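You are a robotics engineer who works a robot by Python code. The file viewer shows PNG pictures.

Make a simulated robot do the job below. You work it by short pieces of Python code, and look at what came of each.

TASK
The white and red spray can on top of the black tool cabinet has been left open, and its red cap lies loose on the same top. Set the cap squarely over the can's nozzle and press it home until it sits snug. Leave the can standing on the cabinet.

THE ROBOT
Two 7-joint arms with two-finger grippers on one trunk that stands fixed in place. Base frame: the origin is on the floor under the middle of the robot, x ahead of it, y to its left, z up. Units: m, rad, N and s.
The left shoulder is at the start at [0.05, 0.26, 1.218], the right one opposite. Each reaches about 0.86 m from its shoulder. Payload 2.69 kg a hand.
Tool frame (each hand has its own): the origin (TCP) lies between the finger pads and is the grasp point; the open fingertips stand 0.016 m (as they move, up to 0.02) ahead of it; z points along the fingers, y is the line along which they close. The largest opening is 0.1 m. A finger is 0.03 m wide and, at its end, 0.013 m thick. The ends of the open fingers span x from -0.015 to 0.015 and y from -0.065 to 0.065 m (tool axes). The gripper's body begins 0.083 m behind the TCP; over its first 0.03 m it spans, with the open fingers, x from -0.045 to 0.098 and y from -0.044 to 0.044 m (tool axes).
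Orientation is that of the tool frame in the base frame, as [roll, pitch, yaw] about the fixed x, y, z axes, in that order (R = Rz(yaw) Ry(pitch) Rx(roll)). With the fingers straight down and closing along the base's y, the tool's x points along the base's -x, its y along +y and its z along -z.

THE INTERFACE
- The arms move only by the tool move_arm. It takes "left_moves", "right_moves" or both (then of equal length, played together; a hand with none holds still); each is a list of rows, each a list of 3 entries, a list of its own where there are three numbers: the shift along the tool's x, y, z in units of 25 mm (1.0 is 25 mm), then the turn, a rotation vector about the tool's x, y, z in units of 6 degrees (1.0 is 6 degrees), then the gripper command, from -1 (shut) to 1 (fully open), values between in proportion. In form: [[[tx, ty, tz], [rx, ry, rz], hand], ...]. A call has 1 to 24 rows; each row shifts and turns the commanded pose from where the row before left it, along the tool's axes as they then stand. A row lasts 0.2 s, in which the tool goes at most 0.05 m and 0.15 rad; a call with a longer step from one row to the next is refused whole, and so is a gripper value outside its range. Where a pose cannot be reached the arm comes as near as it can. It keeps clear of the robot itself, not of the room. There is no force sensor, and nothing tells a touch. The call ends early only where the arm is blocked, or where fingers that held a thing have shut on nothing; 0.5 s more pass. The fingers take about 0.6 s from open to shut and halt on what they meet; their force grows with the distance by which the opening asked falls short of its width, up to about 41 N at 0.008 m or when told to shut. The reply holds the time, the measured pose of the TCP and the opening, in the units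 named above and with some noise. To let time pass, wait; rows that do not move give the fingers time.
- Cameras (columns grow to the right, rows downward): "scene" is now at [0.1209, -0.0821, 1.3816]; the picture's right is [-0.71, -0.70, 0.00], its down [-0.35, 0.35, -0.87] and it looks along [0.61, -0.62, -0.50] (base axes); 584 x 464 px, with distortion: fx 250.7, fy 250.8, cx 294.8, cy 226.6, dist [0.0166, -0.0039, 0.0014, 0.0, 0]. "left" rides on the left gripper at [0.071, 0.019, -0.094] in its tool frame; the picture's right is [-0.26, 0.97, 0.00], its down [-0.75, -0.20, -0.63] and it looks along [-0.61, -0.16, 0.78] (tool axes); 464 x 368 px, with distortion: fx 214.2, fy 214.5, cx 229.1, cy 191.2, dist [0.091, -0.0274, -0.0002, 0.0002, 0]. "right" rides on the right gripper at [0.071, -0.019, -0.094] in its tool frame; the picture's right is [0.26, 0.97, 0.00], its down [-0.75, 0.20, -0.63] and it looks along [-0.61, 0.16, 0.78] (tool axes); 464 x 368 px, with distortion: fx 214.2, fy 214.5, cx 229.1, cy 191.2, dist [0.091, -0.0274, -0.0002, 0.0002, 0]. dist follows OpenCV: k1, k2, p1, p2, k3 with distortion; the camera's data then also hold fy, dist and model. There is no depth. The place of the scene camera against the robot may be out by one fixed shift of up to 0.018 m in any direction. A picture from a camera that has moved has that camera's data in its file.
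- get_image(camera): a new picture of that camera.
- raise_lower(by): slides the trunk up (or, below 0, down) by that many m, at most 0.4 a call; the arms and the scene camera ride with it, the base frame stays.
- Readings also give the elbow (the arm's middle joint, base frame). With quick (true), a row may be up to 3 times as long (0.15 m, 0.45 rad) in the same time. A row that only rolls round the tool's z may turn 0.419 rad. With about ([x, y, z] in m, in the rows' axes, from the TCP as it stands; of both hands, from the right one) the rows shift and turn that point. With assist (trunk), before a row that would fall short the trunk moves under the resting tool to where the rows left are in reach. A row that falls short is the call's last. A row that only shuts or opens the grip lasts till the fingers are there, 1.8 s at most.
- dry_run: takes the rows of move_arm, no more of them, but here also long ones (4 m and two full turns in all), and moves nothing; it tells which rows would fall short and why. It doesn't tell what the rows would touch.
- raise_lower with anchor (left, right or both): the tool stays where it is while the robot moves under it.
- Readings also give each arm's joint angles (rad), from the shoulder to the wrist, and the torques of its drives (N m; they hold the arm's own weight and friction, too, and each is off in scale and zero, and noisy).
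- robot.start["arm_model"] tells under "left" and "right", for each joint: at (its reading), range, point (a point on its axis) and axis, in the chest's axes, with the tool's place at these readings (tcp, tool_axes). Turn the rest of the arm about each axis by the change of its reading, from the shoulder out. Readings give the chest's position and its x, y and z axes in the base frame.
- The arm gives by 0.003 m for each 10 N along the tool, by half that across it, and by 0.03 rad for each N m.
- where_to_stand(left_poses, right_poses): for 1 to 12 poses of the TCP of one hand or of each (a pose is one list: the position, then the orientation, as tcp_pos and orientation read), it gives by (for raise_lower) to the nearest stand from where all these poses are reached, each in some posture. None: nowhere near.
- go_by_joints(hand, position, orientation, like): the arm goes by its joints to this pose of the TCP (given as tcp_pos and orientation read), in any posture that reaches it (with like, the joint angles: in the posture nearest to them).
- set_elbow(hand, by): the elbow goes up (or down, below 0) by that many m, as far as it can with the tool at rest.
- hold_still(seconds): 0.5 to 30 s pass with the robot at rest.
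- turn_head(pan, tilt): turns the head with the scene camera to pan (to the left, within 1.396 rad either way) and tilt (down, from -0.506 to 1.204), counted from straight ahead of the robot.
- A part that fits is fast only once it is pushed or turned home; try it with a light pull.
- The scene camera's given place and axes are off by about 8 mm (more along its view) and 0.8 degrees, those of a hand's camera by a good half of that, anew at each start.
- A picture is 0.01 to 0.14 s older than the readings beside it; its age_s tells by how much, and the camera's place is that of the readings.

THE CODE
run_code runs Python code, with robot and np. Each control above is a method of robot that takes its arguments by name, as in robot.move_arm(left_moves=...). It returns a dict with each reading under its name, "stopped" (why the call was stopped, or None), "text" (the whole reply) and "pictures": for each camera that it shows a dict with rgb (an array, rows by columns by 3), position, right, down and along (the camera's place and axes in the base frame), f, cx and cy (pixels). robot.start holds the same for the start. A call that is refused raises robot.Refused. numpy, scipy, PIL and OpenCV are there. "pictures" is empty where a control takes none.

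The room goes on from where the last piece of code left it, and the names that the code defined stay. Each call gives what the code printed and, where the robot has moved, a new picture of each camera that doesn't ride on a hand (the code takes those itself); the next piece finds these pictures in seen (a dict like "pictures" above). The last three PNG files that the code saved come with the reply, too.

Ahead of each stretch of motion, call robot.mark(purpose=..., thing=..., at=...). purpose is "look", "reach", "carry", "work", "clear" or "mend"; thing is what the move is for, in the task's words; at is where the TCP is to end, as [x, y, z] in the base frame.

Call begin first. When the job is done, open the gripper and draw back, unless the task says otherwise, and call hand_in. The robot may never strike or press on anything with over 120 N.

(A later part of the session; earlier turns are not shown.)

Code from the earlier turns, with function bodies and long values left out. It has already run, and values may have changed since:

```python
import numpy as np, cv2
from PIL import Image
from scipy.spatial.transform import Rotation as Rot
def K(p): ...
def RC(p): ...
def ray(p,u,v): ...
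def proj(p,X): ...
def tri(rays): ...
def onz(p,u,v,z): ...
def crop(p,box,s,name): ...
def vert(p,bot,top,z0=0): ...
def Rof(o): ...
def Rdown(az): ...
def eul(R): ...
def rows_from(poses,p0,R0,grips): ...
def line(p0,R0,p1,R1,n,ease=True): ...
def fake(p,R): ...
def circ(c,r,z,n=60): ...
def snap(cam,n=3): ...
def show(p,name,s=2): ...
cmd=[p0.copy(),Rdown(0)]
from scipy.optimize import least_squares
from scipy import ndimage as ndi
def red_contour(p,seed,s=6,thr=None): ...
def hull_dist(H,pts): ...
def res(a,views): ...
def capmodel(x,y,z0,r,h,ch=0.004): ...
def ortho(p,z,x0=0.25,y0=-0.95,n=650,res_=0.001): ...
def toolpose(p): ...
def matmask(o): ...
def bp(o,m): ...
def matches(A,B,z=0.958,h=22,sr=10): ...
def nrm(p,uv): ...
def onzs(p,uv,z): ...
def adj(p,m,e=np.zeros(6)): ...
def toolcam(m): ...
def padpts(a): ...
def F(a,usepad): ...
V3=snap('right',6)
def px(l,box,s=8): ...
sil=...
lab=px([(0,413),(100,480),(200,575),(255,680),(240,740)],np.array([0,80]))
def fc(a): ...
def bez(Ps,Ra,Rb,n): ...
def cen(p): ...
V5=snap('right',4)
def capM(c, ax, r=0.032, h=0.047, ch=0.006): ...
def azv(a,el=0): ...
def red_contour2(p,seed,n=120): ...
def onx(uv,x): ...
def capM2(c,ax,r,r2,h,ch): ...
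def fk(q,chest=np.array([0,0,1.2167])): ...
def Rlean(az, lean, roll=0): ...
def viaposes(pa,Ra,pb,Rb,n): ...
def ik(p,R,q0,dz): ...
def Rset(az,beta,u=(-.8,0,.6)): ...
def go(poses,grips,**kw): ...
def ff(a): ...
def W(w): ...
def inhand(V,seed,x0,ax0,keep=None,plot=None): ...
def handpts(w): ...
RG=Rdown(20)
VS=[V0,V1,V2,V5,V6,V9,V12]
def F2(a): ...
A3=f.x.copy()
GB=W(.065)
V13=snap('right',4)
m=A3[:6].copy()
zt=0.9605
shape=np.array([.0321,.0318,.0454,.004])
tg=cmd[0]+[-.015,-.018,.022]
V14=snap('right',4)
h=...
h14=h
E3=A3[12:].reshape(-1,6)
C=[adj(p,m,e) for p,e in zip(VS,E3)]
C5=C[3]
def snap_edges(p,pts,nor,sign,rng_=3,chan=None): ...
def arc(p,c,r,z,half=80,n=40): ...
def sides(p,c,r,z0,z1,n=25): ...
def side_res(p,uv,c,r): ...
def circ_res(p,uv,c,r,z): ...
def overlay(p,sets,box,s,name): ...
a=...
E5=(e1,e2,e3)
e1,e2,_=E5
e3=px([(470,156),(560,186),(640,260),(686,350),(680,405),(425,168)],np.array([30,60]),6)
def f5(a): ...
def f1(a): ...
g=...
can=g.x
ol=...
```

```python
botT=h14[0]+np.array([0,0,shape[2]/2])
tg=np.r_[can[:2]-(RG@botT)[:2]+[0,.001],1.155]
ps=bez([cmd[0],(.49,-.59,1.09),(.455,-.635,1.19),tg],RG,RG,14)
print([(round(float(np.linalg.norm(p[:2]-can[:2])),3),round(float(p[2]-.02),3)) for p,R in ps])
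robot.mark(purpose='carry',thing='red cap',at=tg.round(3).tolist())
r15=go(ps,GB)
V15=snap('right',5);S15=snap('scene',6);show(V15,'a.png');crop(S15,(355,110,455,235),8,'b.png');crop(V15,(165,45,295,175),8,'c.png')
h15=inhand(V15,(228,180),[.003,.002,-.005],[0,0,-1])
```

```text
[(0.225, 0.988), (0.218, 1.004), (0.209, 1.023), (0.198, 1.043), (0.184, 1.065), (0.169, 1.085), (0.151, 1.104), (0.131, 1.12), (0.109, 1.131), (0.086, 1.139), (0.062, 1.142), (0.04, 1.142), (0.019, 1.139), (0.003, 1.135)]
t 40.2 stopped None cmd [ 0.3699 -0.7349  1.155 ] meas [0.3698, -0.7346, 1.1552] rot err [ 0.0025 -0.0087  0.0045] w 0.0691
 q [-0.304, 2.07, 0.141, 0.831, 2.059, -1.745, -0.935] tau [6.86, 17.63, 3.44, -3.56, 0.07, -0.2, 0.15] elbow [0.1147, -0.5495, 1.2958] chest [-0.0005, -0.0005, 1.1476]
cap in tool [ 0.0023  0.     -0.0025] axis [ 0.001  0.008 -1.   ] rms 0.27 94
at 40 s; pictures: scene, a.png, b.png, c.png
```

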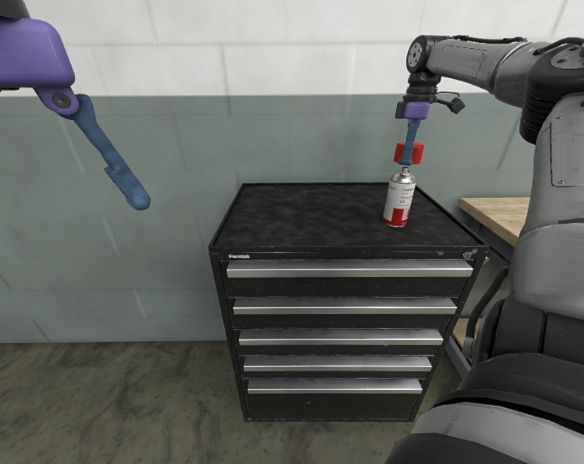

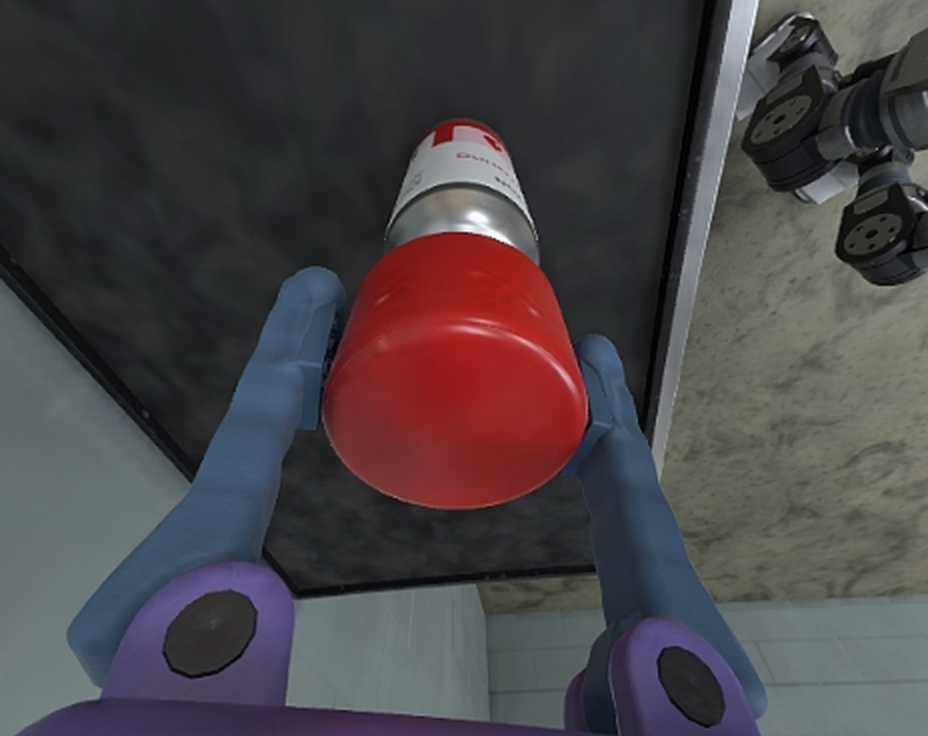

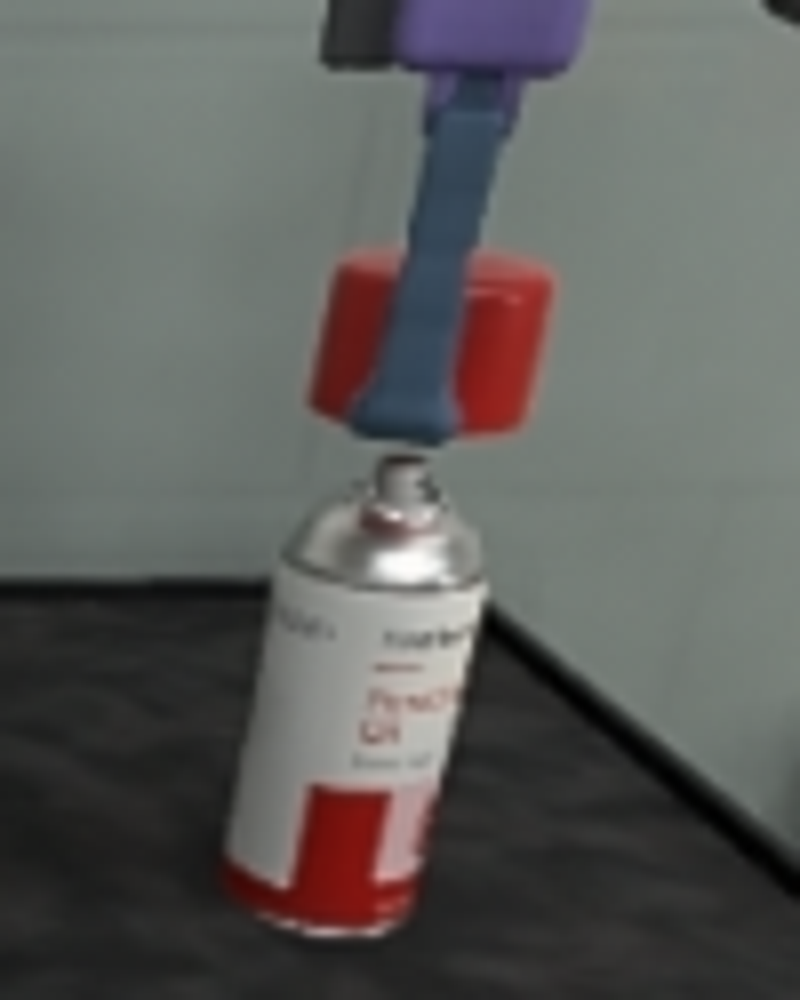

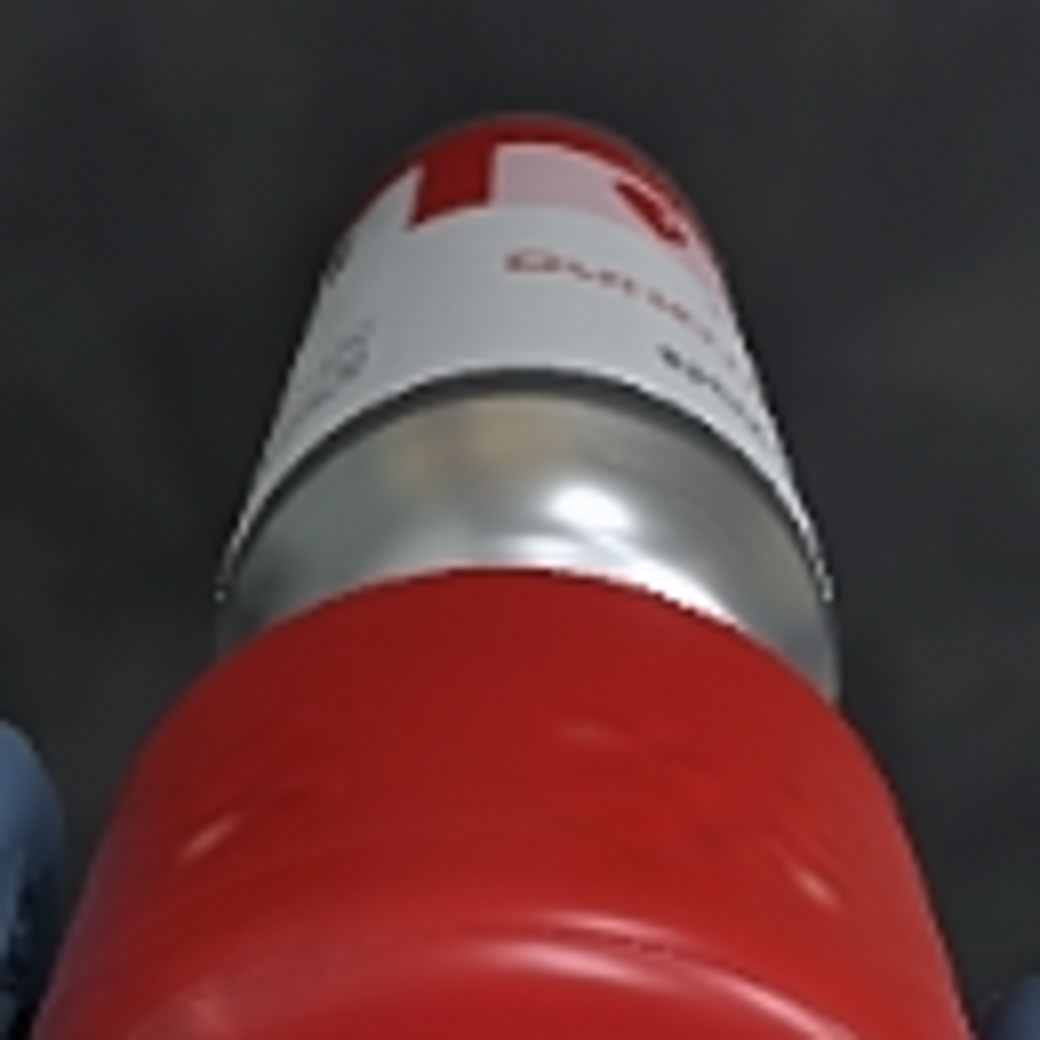

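```python
def align(V,half=65,name=None):
    Cc=adj(V,m);t,R=toolpose(V);c=can[:2].copy()
    for rg in (5,3,2):
        e=snap_edges(Cc,*arc(Cc,c,can[2],can[3],half,60),+1,rg,1)
        g=least_squares(lambda a:1000*circ_res(Cc,e,a,can[2],can[3]),c,x_scale=.001,loss='soft_l1',f_scale=.2);c=g.x
    e2=snap_edges(Cc,*sides(Cc,c,can[2],zt+.06,can[3]-.01),-1,3)
    h=inhand(V,(228,180),[.003,.002,-.005],[0,0,-1]);bot=t+R@(h[0]-h[1]*shape[2]/2)
    print('can',c.round(4),np.std(g.fun).round(2),len(e),'side res',side_res(Cc,e2,c,can[2]).mean().round(4),'cap bottom',bot.round(4),'axis',(R@h[1]).round(3),'offset',(c-bot[:2]).round(4),'gap',(bot[2]-can[3]).round(4))
    if name: overlay(V,[(e,(0,255,0)),(proj(Cc,circ(bot[:2],shape[0],bot[2])),(255,255,0)),(proj(Cc,circ(c,can[2],zt)),(0,255,255))],(165,45,295,175),8,name)
    return c,bot
c,bot=align(V15,name='a.png')
def scene_lat(S,pts):
    d=nrm(S,pts)@RC(S).T;return np.arctan2(d[:,1],d[:,0])
b=np.array([355,110])
capE=scene_lat(S15,px([(329,290),(309,395),(553,300),(533,400)],b));canE=scene_lat(S15,px([(268,600),(228,820),(483,610),(440,790)],b))
print(capE,canE,'scene lateral offset',(capE.mean()-canE.mean())*.7)
```

```text
cap in tool [ 0.0023  0.     -0.0025] axis [ 0.001  0.008 -1.   ] rms 0.27 94
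can [ 0.3681 -0.7344] 0.17 56 side res 0.0002 cap bottom [ 0.3681 -0.7361  1.1369] axis [-0.011  0.004  1.   ] offset [0.     0.0017] gap 0.0506
[-1.16440273 -1.16468343 -1.25531623 -1.25736487] [-1.1643235  -1.16569121 -1.2586075  -1.25962488] scene lateral offset 0.0011339685384513575
at 40 s; pictures: a.png
```

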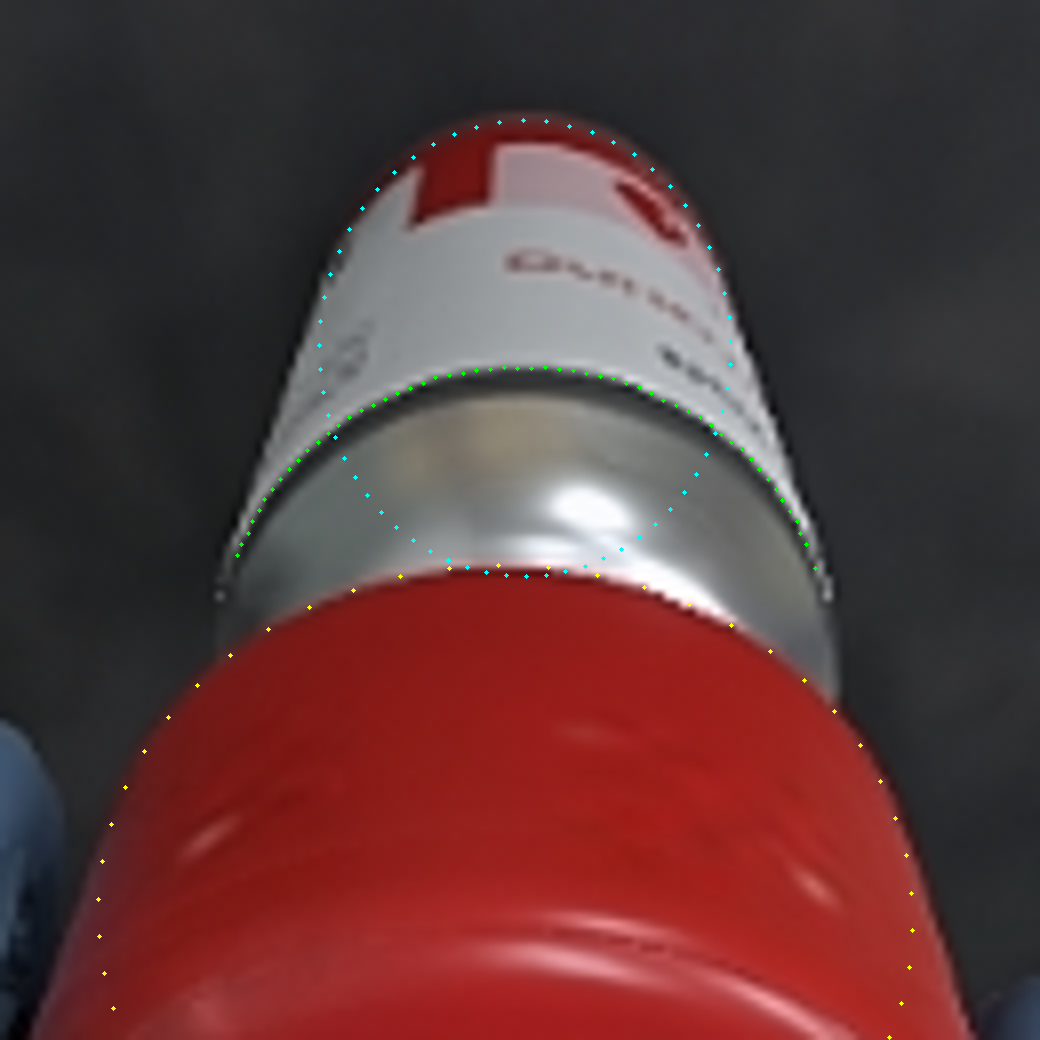

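```python
tg=cmd[0]+[-.0005,.0015,-.038]
robot.mark(purpose='carry',thing='red cap',at=tg.round(3).tolist())
r16=go(line(cmd[0],RG,tg,RG,5),GB)
V16=snap('right',5);S16=snap('scene',6);crop(S16,(355,110,455,235),8,'b.png')
c,bot=align(V16,half=40,name='a.png');crop(V16,(165,45,295,175),8,'c.png')
```

```text
t 41.6 stopped None cmd [ 0.3694 -0.7334  1.117 ] meas [0.3688, -0.7356, 1.1187] rot err [ 0.0008 -0.004   0.0055] w 0.0691
 q [-0.257, 2.021, 0.072, 0.93, 2.046, -1.667, -0.895] tau [6.73, 18.26, 4.33, -3.85, 0.24, -0.21, 0.03] elbow [0.1084, -0.5583, 1.2843] chest [0.0009, -0.0006, 1.1466]
cap in tool [ 0.0022  0.0001 -0.0026] axis [-0.014  0.012 -1.   ] rms 0.22 94
can [ 0.3672 -0.7337] 0.06 60 side res 0.0002 cap bottom [ 0.3672 -0.7354  1.0992] axis [0.005 0.012 1.   ] offset [0.     0.0017] gap 0.0129
at 42 s; pictures: scene, b.png, a.png, c.png
```

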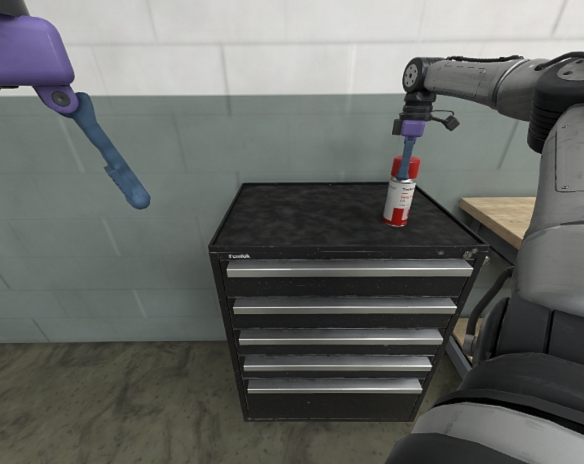

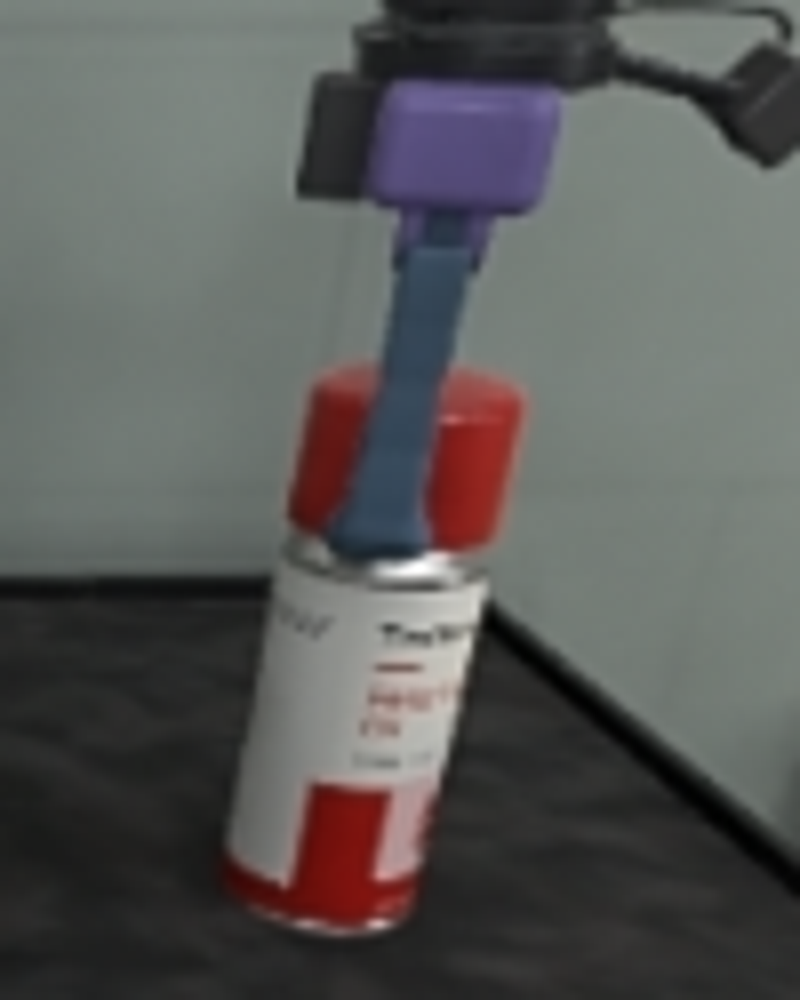

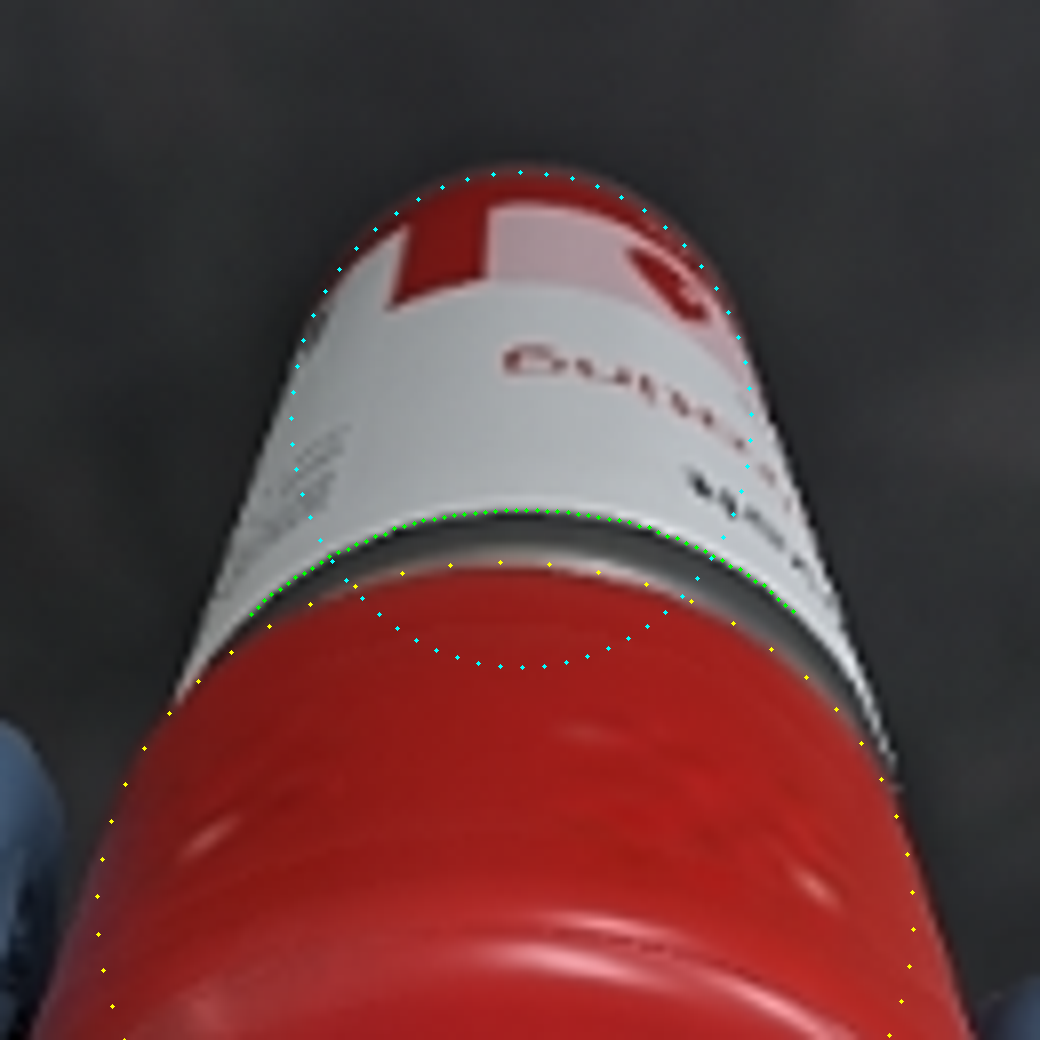

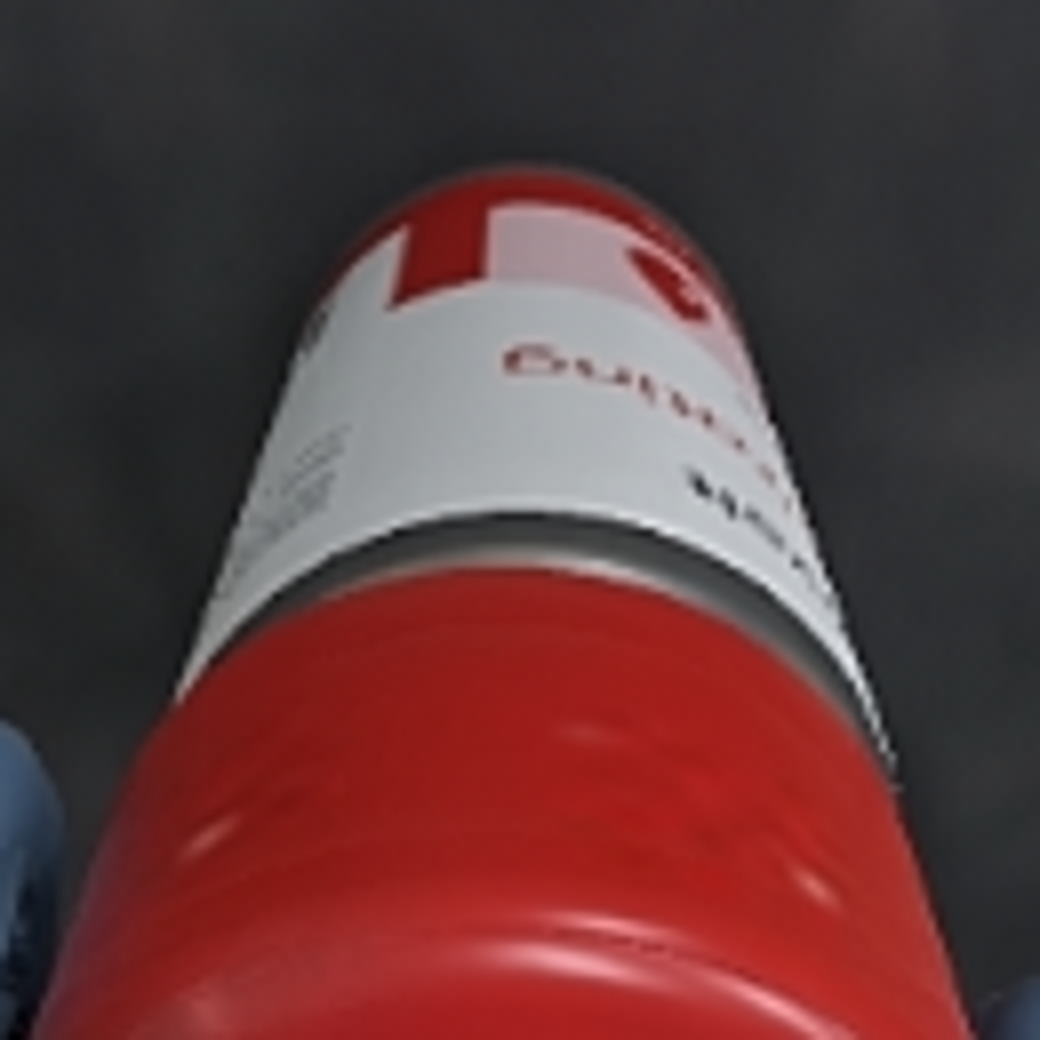

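```python
p=cmd[0]+[0,.0017,0]
ps=[(p+[0,0,-d],RG) for d in (.002,.005,.008,.011,.014)]
robot.mark(purpose='carry',thing='red cap',at=ps[-1][0].round(3).tolist())
r17=go(ps,GB)
V17=snap('right',5);S17=snap('scene',6);crop(S17,(355,110,455,235),8,'b.png');crop(V17,(130,55,330,270),5,'c.png')
def canside(V):
    Cc=adj(V,m);t,R=toolpose(V);c=np.array([.3675,-.734])
    for rg in (4,2):
        e2=snap_edges(Cc,*sides(Cc,c,can[2],zt+.06,can[3]-.02),-1,rg)
        g=least_squares(lambda a:1000*side_res(Cc,e2,a,can[2]+.0002),c,x_scale=.001,loss='soft_l1',f_scale=.2);c=g.x
    h=inhand(V,(228,180),[.003,.002,-.005],[0,0,-1]);bot=t+R@(h[0]-h[1]*shape[2]/2)
    print('can',c.round(4),'cap bottom',bot.round(4),'axis',(R@h[1]).round(3),'offset',(c-bot[:2]).round(4),'gap',(bot[2]-can[3]).round(4))
canside(V16);canside(V17)
def force(r,ref):
    q=np.array(r['right_joint angles']);J=np.zeros((3,7))
    for i in range(7):
        d=np.zeros(7);d[i]=1e-4;J[:,i]=(fk(q+d)[0]-fk(q)[0])/1e-4
    dt=np.array(r['right_joint torques'])-ref['right_joint torques']
    return np.linalg.lstsq(J.T,dt,rcond=None)[0].round(1)
print('force on can',force(r17,r16))
```

```text
t 42.7 stopped None cmd [ 0.3694 -0.7317  1.103 ] meas [0.3699, -0.7326, 1.1109] rot err [-0.0024 -0.0126  0.0045] w 0.0691
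 q [-0.227, 2.002, 0.058, 0.97, 2.025, -1.648, -0.871] tau [2.94, 11.77, 1.99, -0.93, 0.68, -0.4, 0.1] elbow [0.102, -0.5596, 1.279] chest [-0.0009, 0.0006, 1.1463]
cap in tool [ 0.0022  0.0001 -0.0026] axis [-0.014  0.012 -1.   ] rms 0.22 94
can [ 0.3672 -0.7337] cap bottom [ 0.3672 -0.7354  1.0992] axis [0.005 0.012 1.   ] offset [0.     0.0017] gap 0.0129
cap in tool [ 0.0028  0.     -0.0025] axis [ 0.001  0.016 -1.   ] rms 0.3 94
can [ 0.3682 -0.7344] cap bottom [ 0.3675 -0.734   1.0913] axis [-0.019  0.017  1.   ] offset [ 0.0007 -0.0004] gap 0.0051
force on can [  1.3   3.2 -13.6]
at 43 s; pictures: scene, b.png, c.png
```

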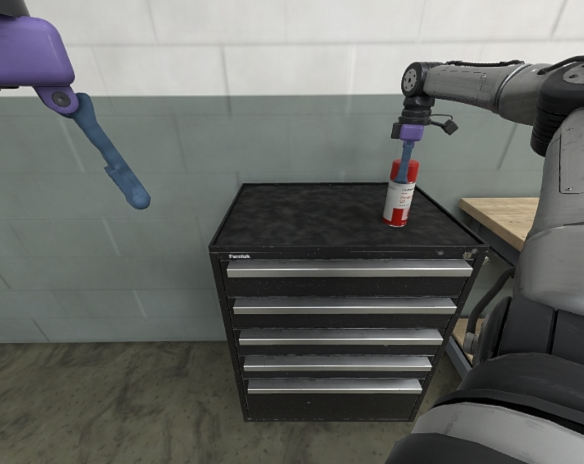

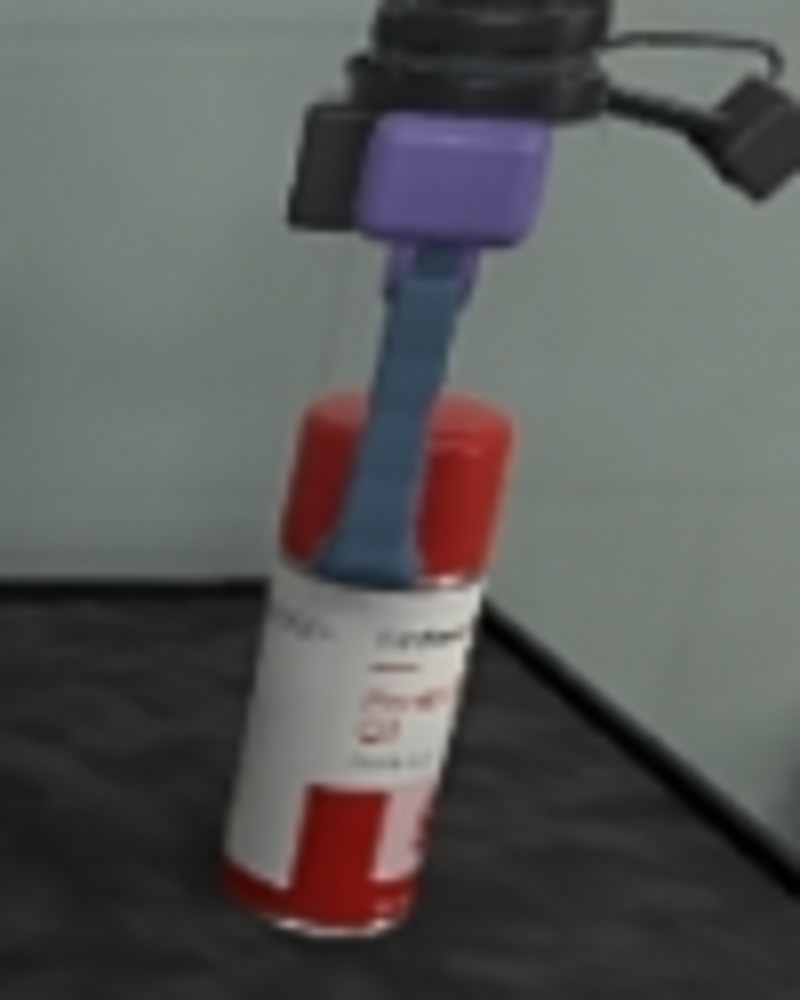

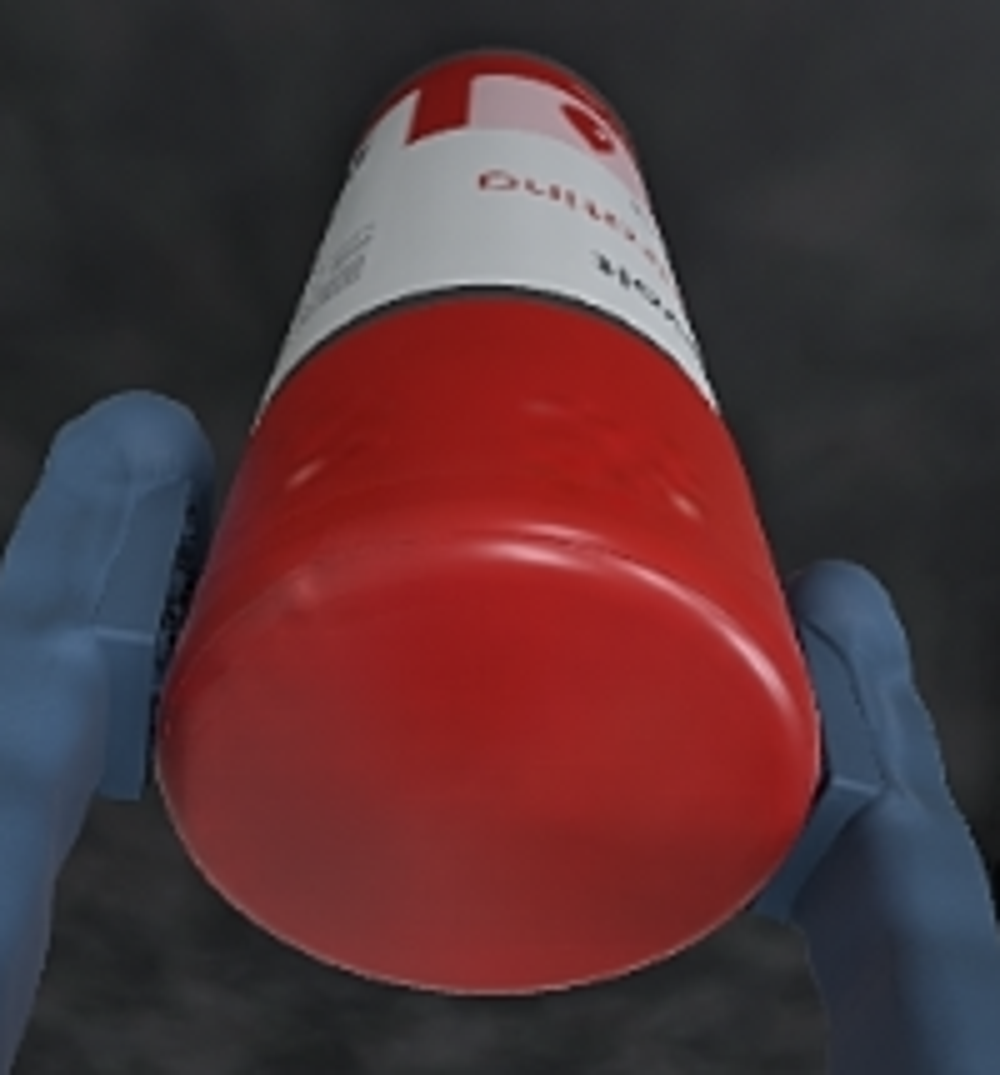

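```python
GC=W(.060)
p=cmd[0].copy();RP=Rot.from_rotvec([.005,.012,0]).as_matrix()@RG
tg=p+[0,-.0008,-.008]
ps=[(p,RG)]+line(p,RG,tg,RP,5,False)+[(tg,RP)]
robot.mark(purpose='work',thing='red cap',at=[.369,-.733,1.106])
r18=go(ps,GC)
V18=snap('right',5);S18=snap('scene',6);crop(S18,(355,110,455,235),8,'b.png');crop(V18,(130,55,330,270),5,'c.png')
canside(V18);print('force on can',force(r18,r16))
```

```text
t 44.5 stopped None cmd [ 0.3694 -0.7325  1.095 ] meas [0.3689, -0.7327, 1.1103] rot err [-0.0066 -0.0211  0.0015] w 0.0688
 q [-0.248, 2.002, 0.068, 0.953, 2.032, -1.649, -0.88] tau [-0.1, 7.0, -0.78, 0.65, 0.71, -0.58, 0.09] elbow [0.1024, -0.5567, 1.2759] chest [-0.0021, 0.0025, 1.1459]
cap in tool [ 0.0024  0.0001 -0.0026] axis [-0.02   0.011 -1.   ] rms 0.21 93
can [ 0.3686 -0.7341] cap bottom [ 0.3675 -0.7346  1.0907] axis [0.004 0.015 1.   ] offset [0.0011 0.0004] gap 0.0044
force on can [ -0.    3.9 -23.7]
at 45 s; pictures: scene, b.png, c.png
```

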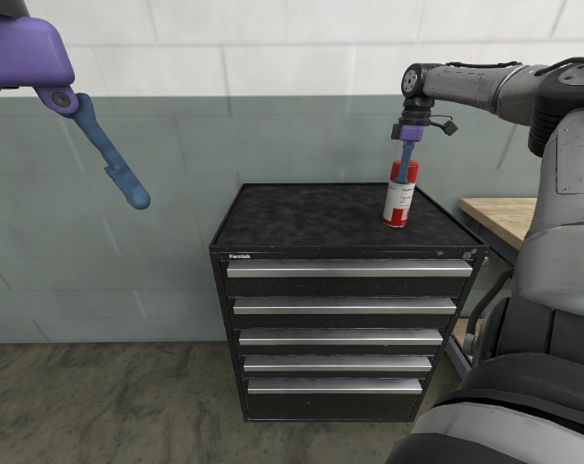

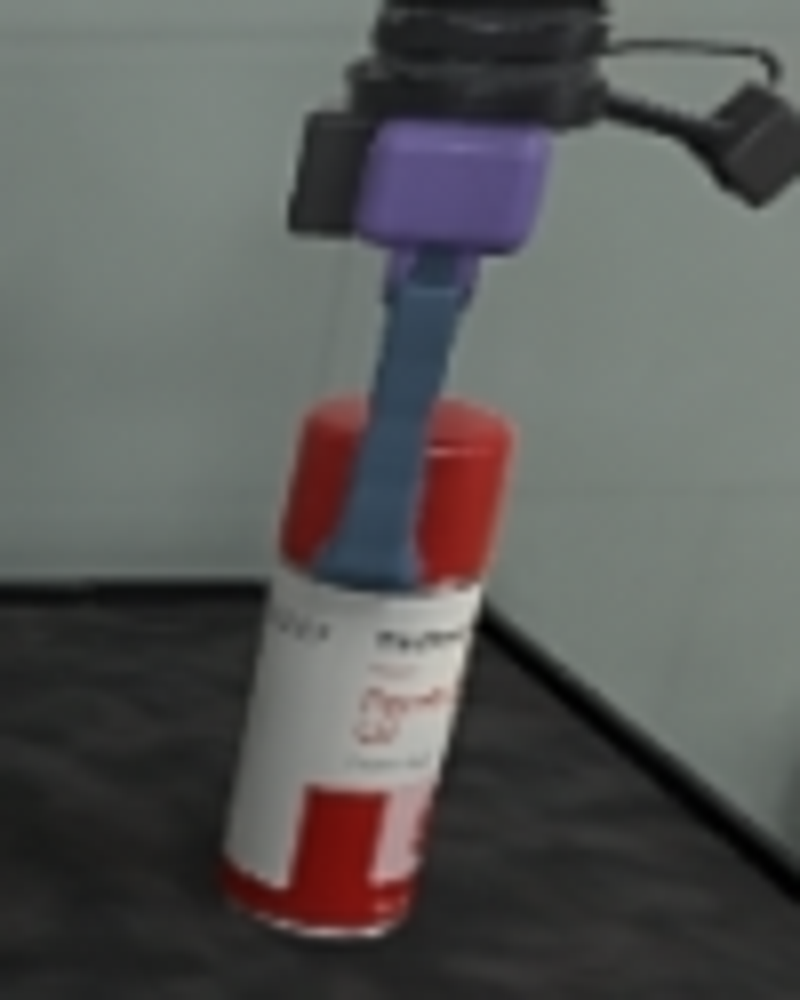

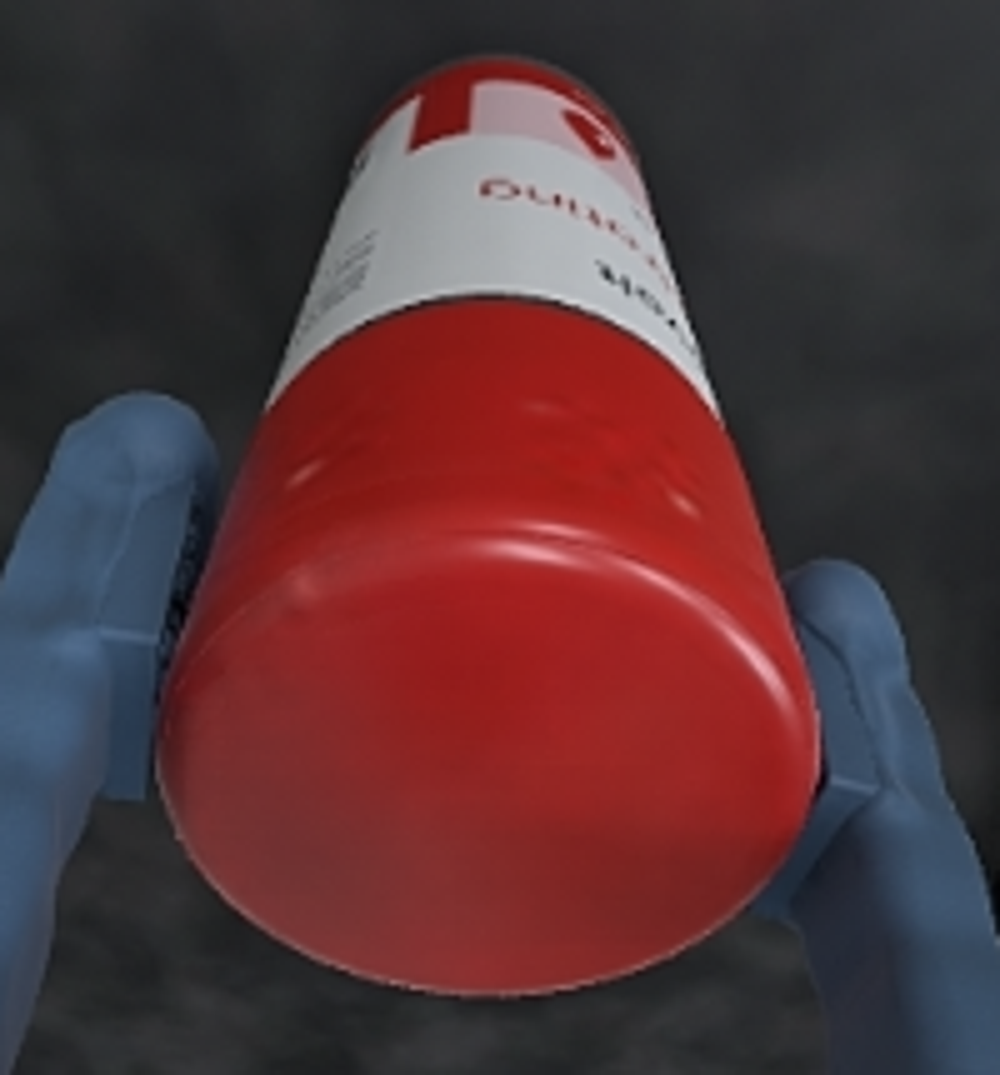

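```python
p=cmd[0].copy();RP2=Rot.from_rotvec([.011,.022,0]).as_matrix()@RG
tg=p+[0,-.0005,-.011]
robot.mark(purpose='work',thing='red cap',at=[.369,-.733,1.107])
r19=go(line(p,RP,tg,RP2,5,False)+[(tg,RP2)],GC)
V19=snap('right',5);S19=snap('scene',6);crop(S19,(355,110,455,235),8,'b.png');crop(V19,(130,55,330,270),5,'c.png')
canside(V19);print('force on can',force(r19,r16))
```

```text
t 45.8 stopped None cmd [ 0.3694 -0.733   1.084 ] meas [0.3699, -0.7332, 1.1085] rot err [-0.0178 -0.0255 -0.0024] w 0.0688
 q [-0.265, 2.004, 0.075, 0.949, 2.03, -1.646, -0.876] tau [-6.1, -1.46, -3.75, 4.26, 1.69, -0.72, 0.03] elbow [0.1062, -0.5582, 1.278] chest [-0.0034, 0.0036, 1.147]
cap in tool [ 0.0025  0.0001 -0.0029] axis [-0.005  0.014 -1.   ] rms 0.19 92
can [ 0.3683 -0.7321] cap bottom [ 0.3676 -0.7323  1.0901] axis [-0.002  0.02   1.   ] offset [0.0008 0.0002] gap 0.0038
force on can [  2.5   7.6 -42.6]
at 46 s; pictures: scene, b.png, c.png
```

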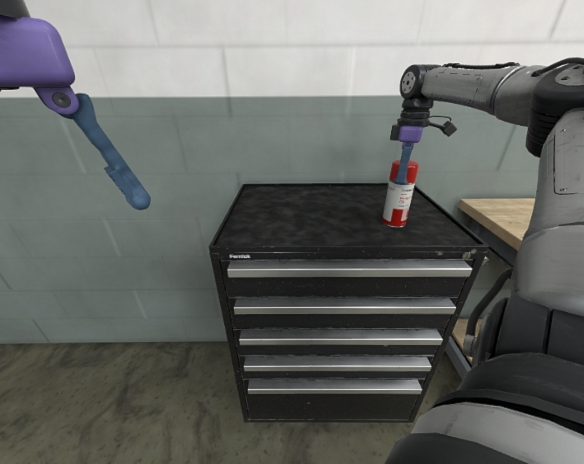

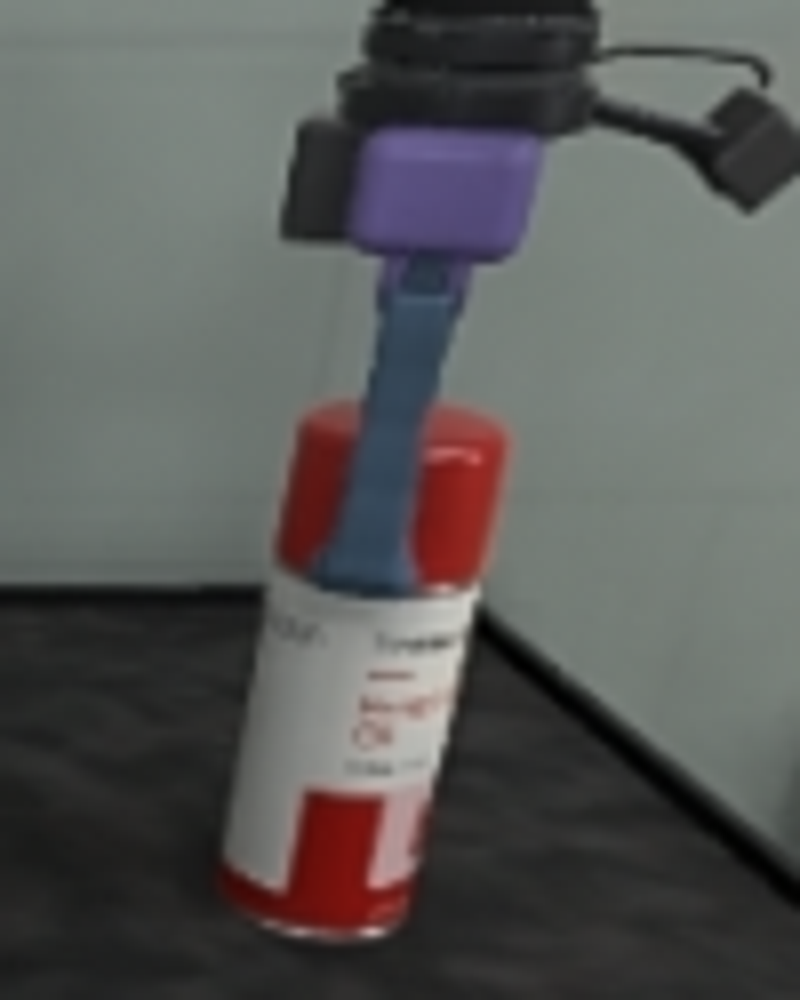

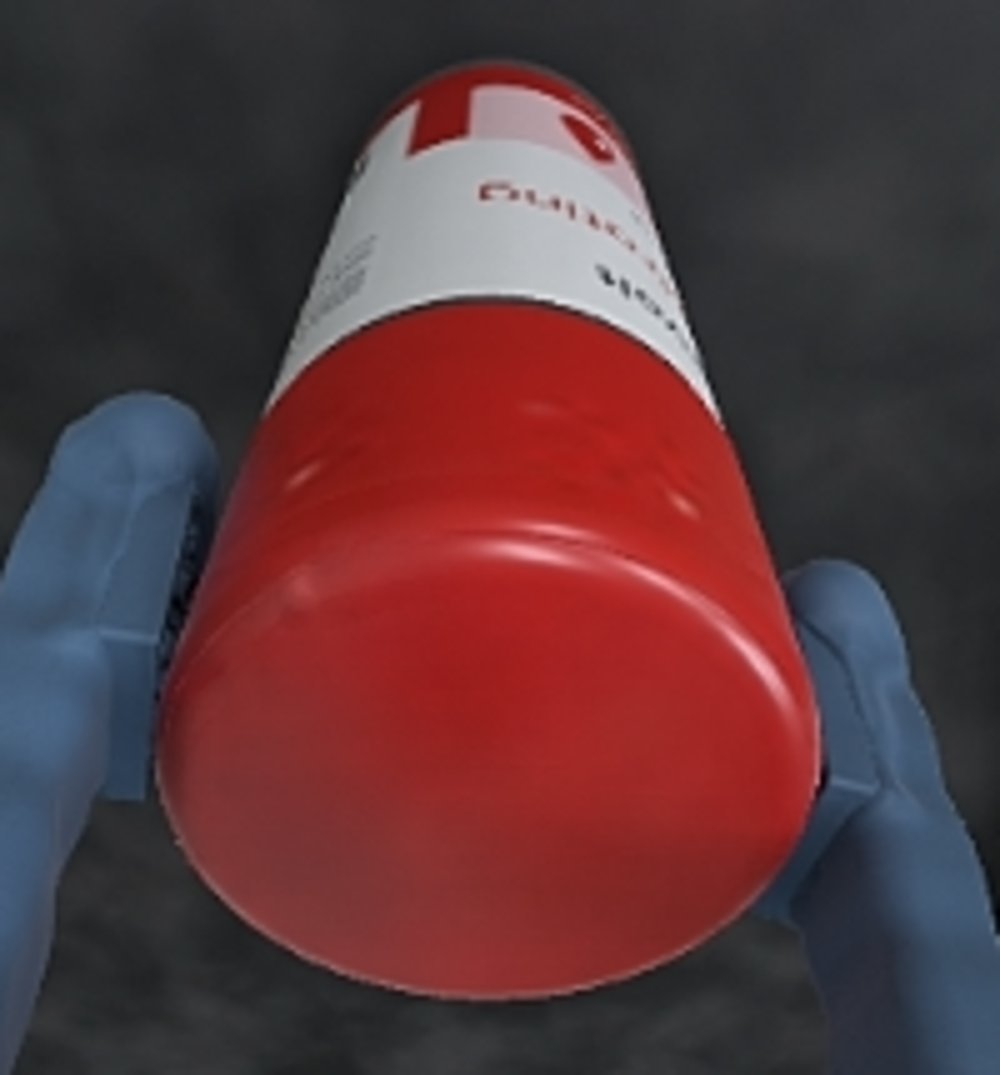

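```python
p=cmd[0].copy();mid=np.array([.3694,-.7325,1.109]);tg=np.array([.3694,-.7325,1.118])
robot.mark(purpose='work',thing='red cap',at=tg.round(3).tolist())
r20=go(line(p,RP2,mid,RG,4,False)+line(mid,RG,tg,RG,3,False),GC)
V20=snap('right',5);S20=snap('scene',6);crop(S20,(355,110,455,235),8,'b.png');crop(V20,(130,55,330,270),5,'c.png')
canside(V20);print('force on can',force(r20,r16),force(r20,r15))
```

```text
t 47.7 stopped None cmd [ 0.3694 -0.7325  1.118 ] meas [0.3687, -0.7339, 1.1165] rot err [-0.0008 -0.0024  0.0005] w 0.0688
 q [-0.241, 2.012, 0.079, 0.948, 2.025, -1.672, -0.876] tau [8.28, 18.48, 4.59, -3.95, 0.05, -0.16, 0.1] elbow [0.1017, -0.5561, 1.2825] chest [-0.0002, -0.0003, 1.1473]
cap in tool [ 0.0023  0.0001 -0.0032] axis [-0.018  0.015 -1.   ] rms 0.17 90
can [ 0.3688 -0.7346] cap bottom [ 0.3678 -0.735   1.0993] axis [0.008 0.022 1.   ] offset [0.001  0.0004] gap 0.0131
force on can [-0.7 -0.1  1.9] [ 0.7 -0.   2.8]
at 48 s; pictures: scene, b.png, c.png
```

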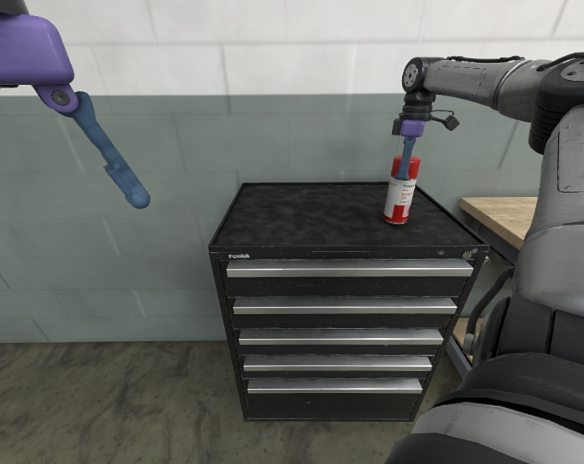

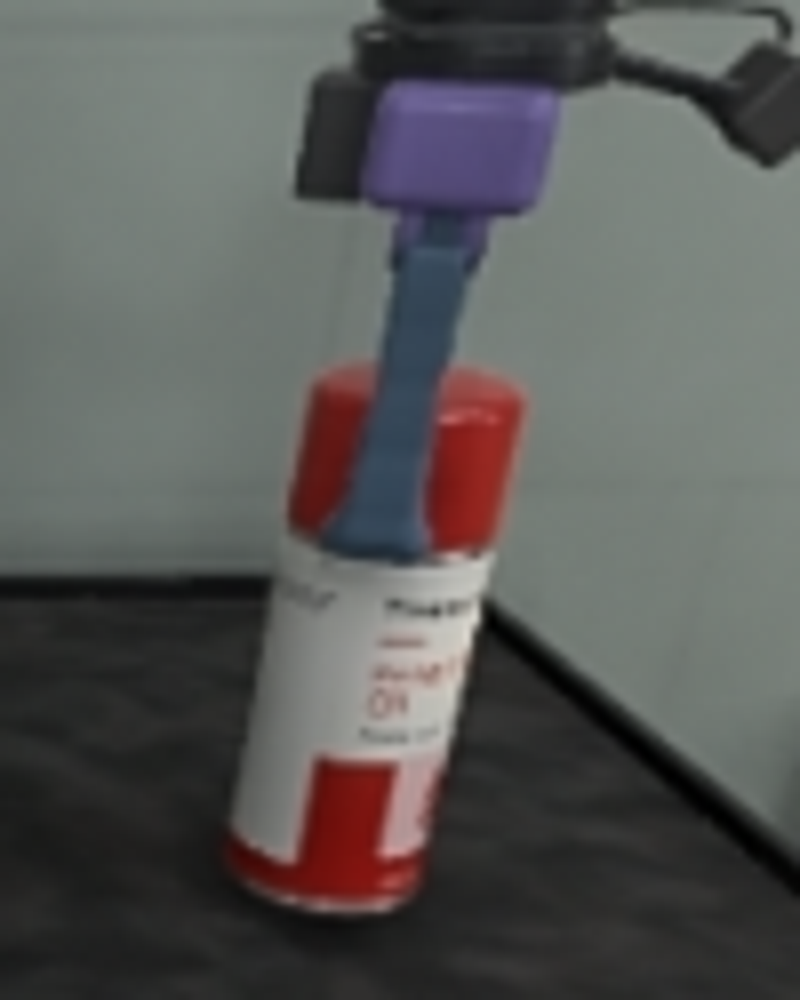

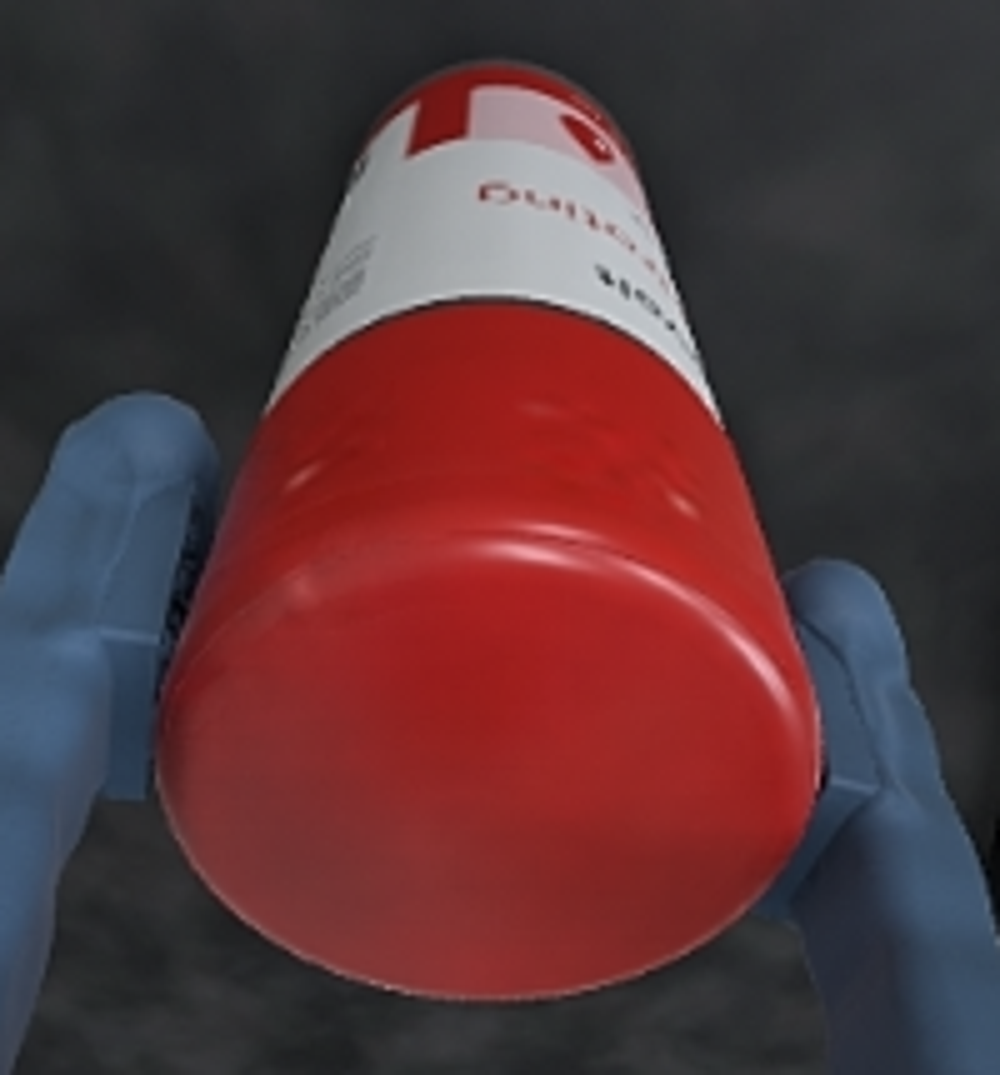

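```python
tg=np.array([.3694,-.7325,1.107])
robot.mark(purpose='carry',thing='spray can',at=tg.round(3).tolist())
r21=go(line(cmd[0],RG,tg,RG,4),GC);fz=force(r21,r16);print(fz)
end=np.array([.35,-.63,1.225])
ps=[(tg,RG)]+bez([tg,tg+[0,0,.065],tg+[0,.005,.095],end],RG,RG,8)
d=robot.dry_run(right_moves=rows_from(ps,cmd[0],cmd[1],[1]*len(ps)))['text'];print(d,[(p-tg).round(3).tolist() for p,_ in ps])
if fz[2]<0.5 and r21['right_tcp_pos'][2]<1.112 and d.startswith('every'):
    robot.mark(purpose='clear',thing='spray can',at=end.tolist())
    r22=go(ps,1)
V22=snap('right',5);S22=snap('scene',6);crop(S22,(355,130,455,235),8,'b.png');show(V22,'c.png')
```

```text
t 48.9 stopped None cmd [ 0.3694 -0.7325  1.107 ] meas [0.3697, -0.7343, 1.1096] rot err [-0.0023 -0.004   0.0005] w 0.0688
 q [-0.237, 1.998, 0.073, 0.963, 2.014, -1.656, -0.869] tau [6.61, 16.44, 3.56, -2.9, 0.22, -0.33, 0.1] elbow [0.1037, -0.5589, 1.2789] chest [-0.0003, -0.0001, 1.1474]
[-0.8  1.3 -2.9]
every row is in reach [[0.0, 0.0, 0.0], [-0.0, 0.0, 0.016], [-0.0, 0.001, 0.036], [-0.001, 0.005, 0.056], [-0.002, 0.015, 0.075], [-0.005, 0.031, 0.09], [-0.01, 0.054, 0.103], [-0.015, 0.08, 0.112], [-0.019, 0.103, 0.118]]
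t 51.6 stopped None cmd [ 0.35  -0.63   1.225] meas [0.3469, -0.6305, 1.2254] rot err [-0.0055 -0.0041 -0.0005] w 0.1002
 q [0.072, 2.155, 0.047, 1.241, 2.096, -1.85, -0.609] tau [4.99, 14.88, 4.89, -4.06, 0.22, -0.31, 0.02] elbow [0.0567, -0.5368, 1.3328] chest [0.0005, 0.0004, 1.1482]
at 52 s; pictures: scene, b.png, c.png
```

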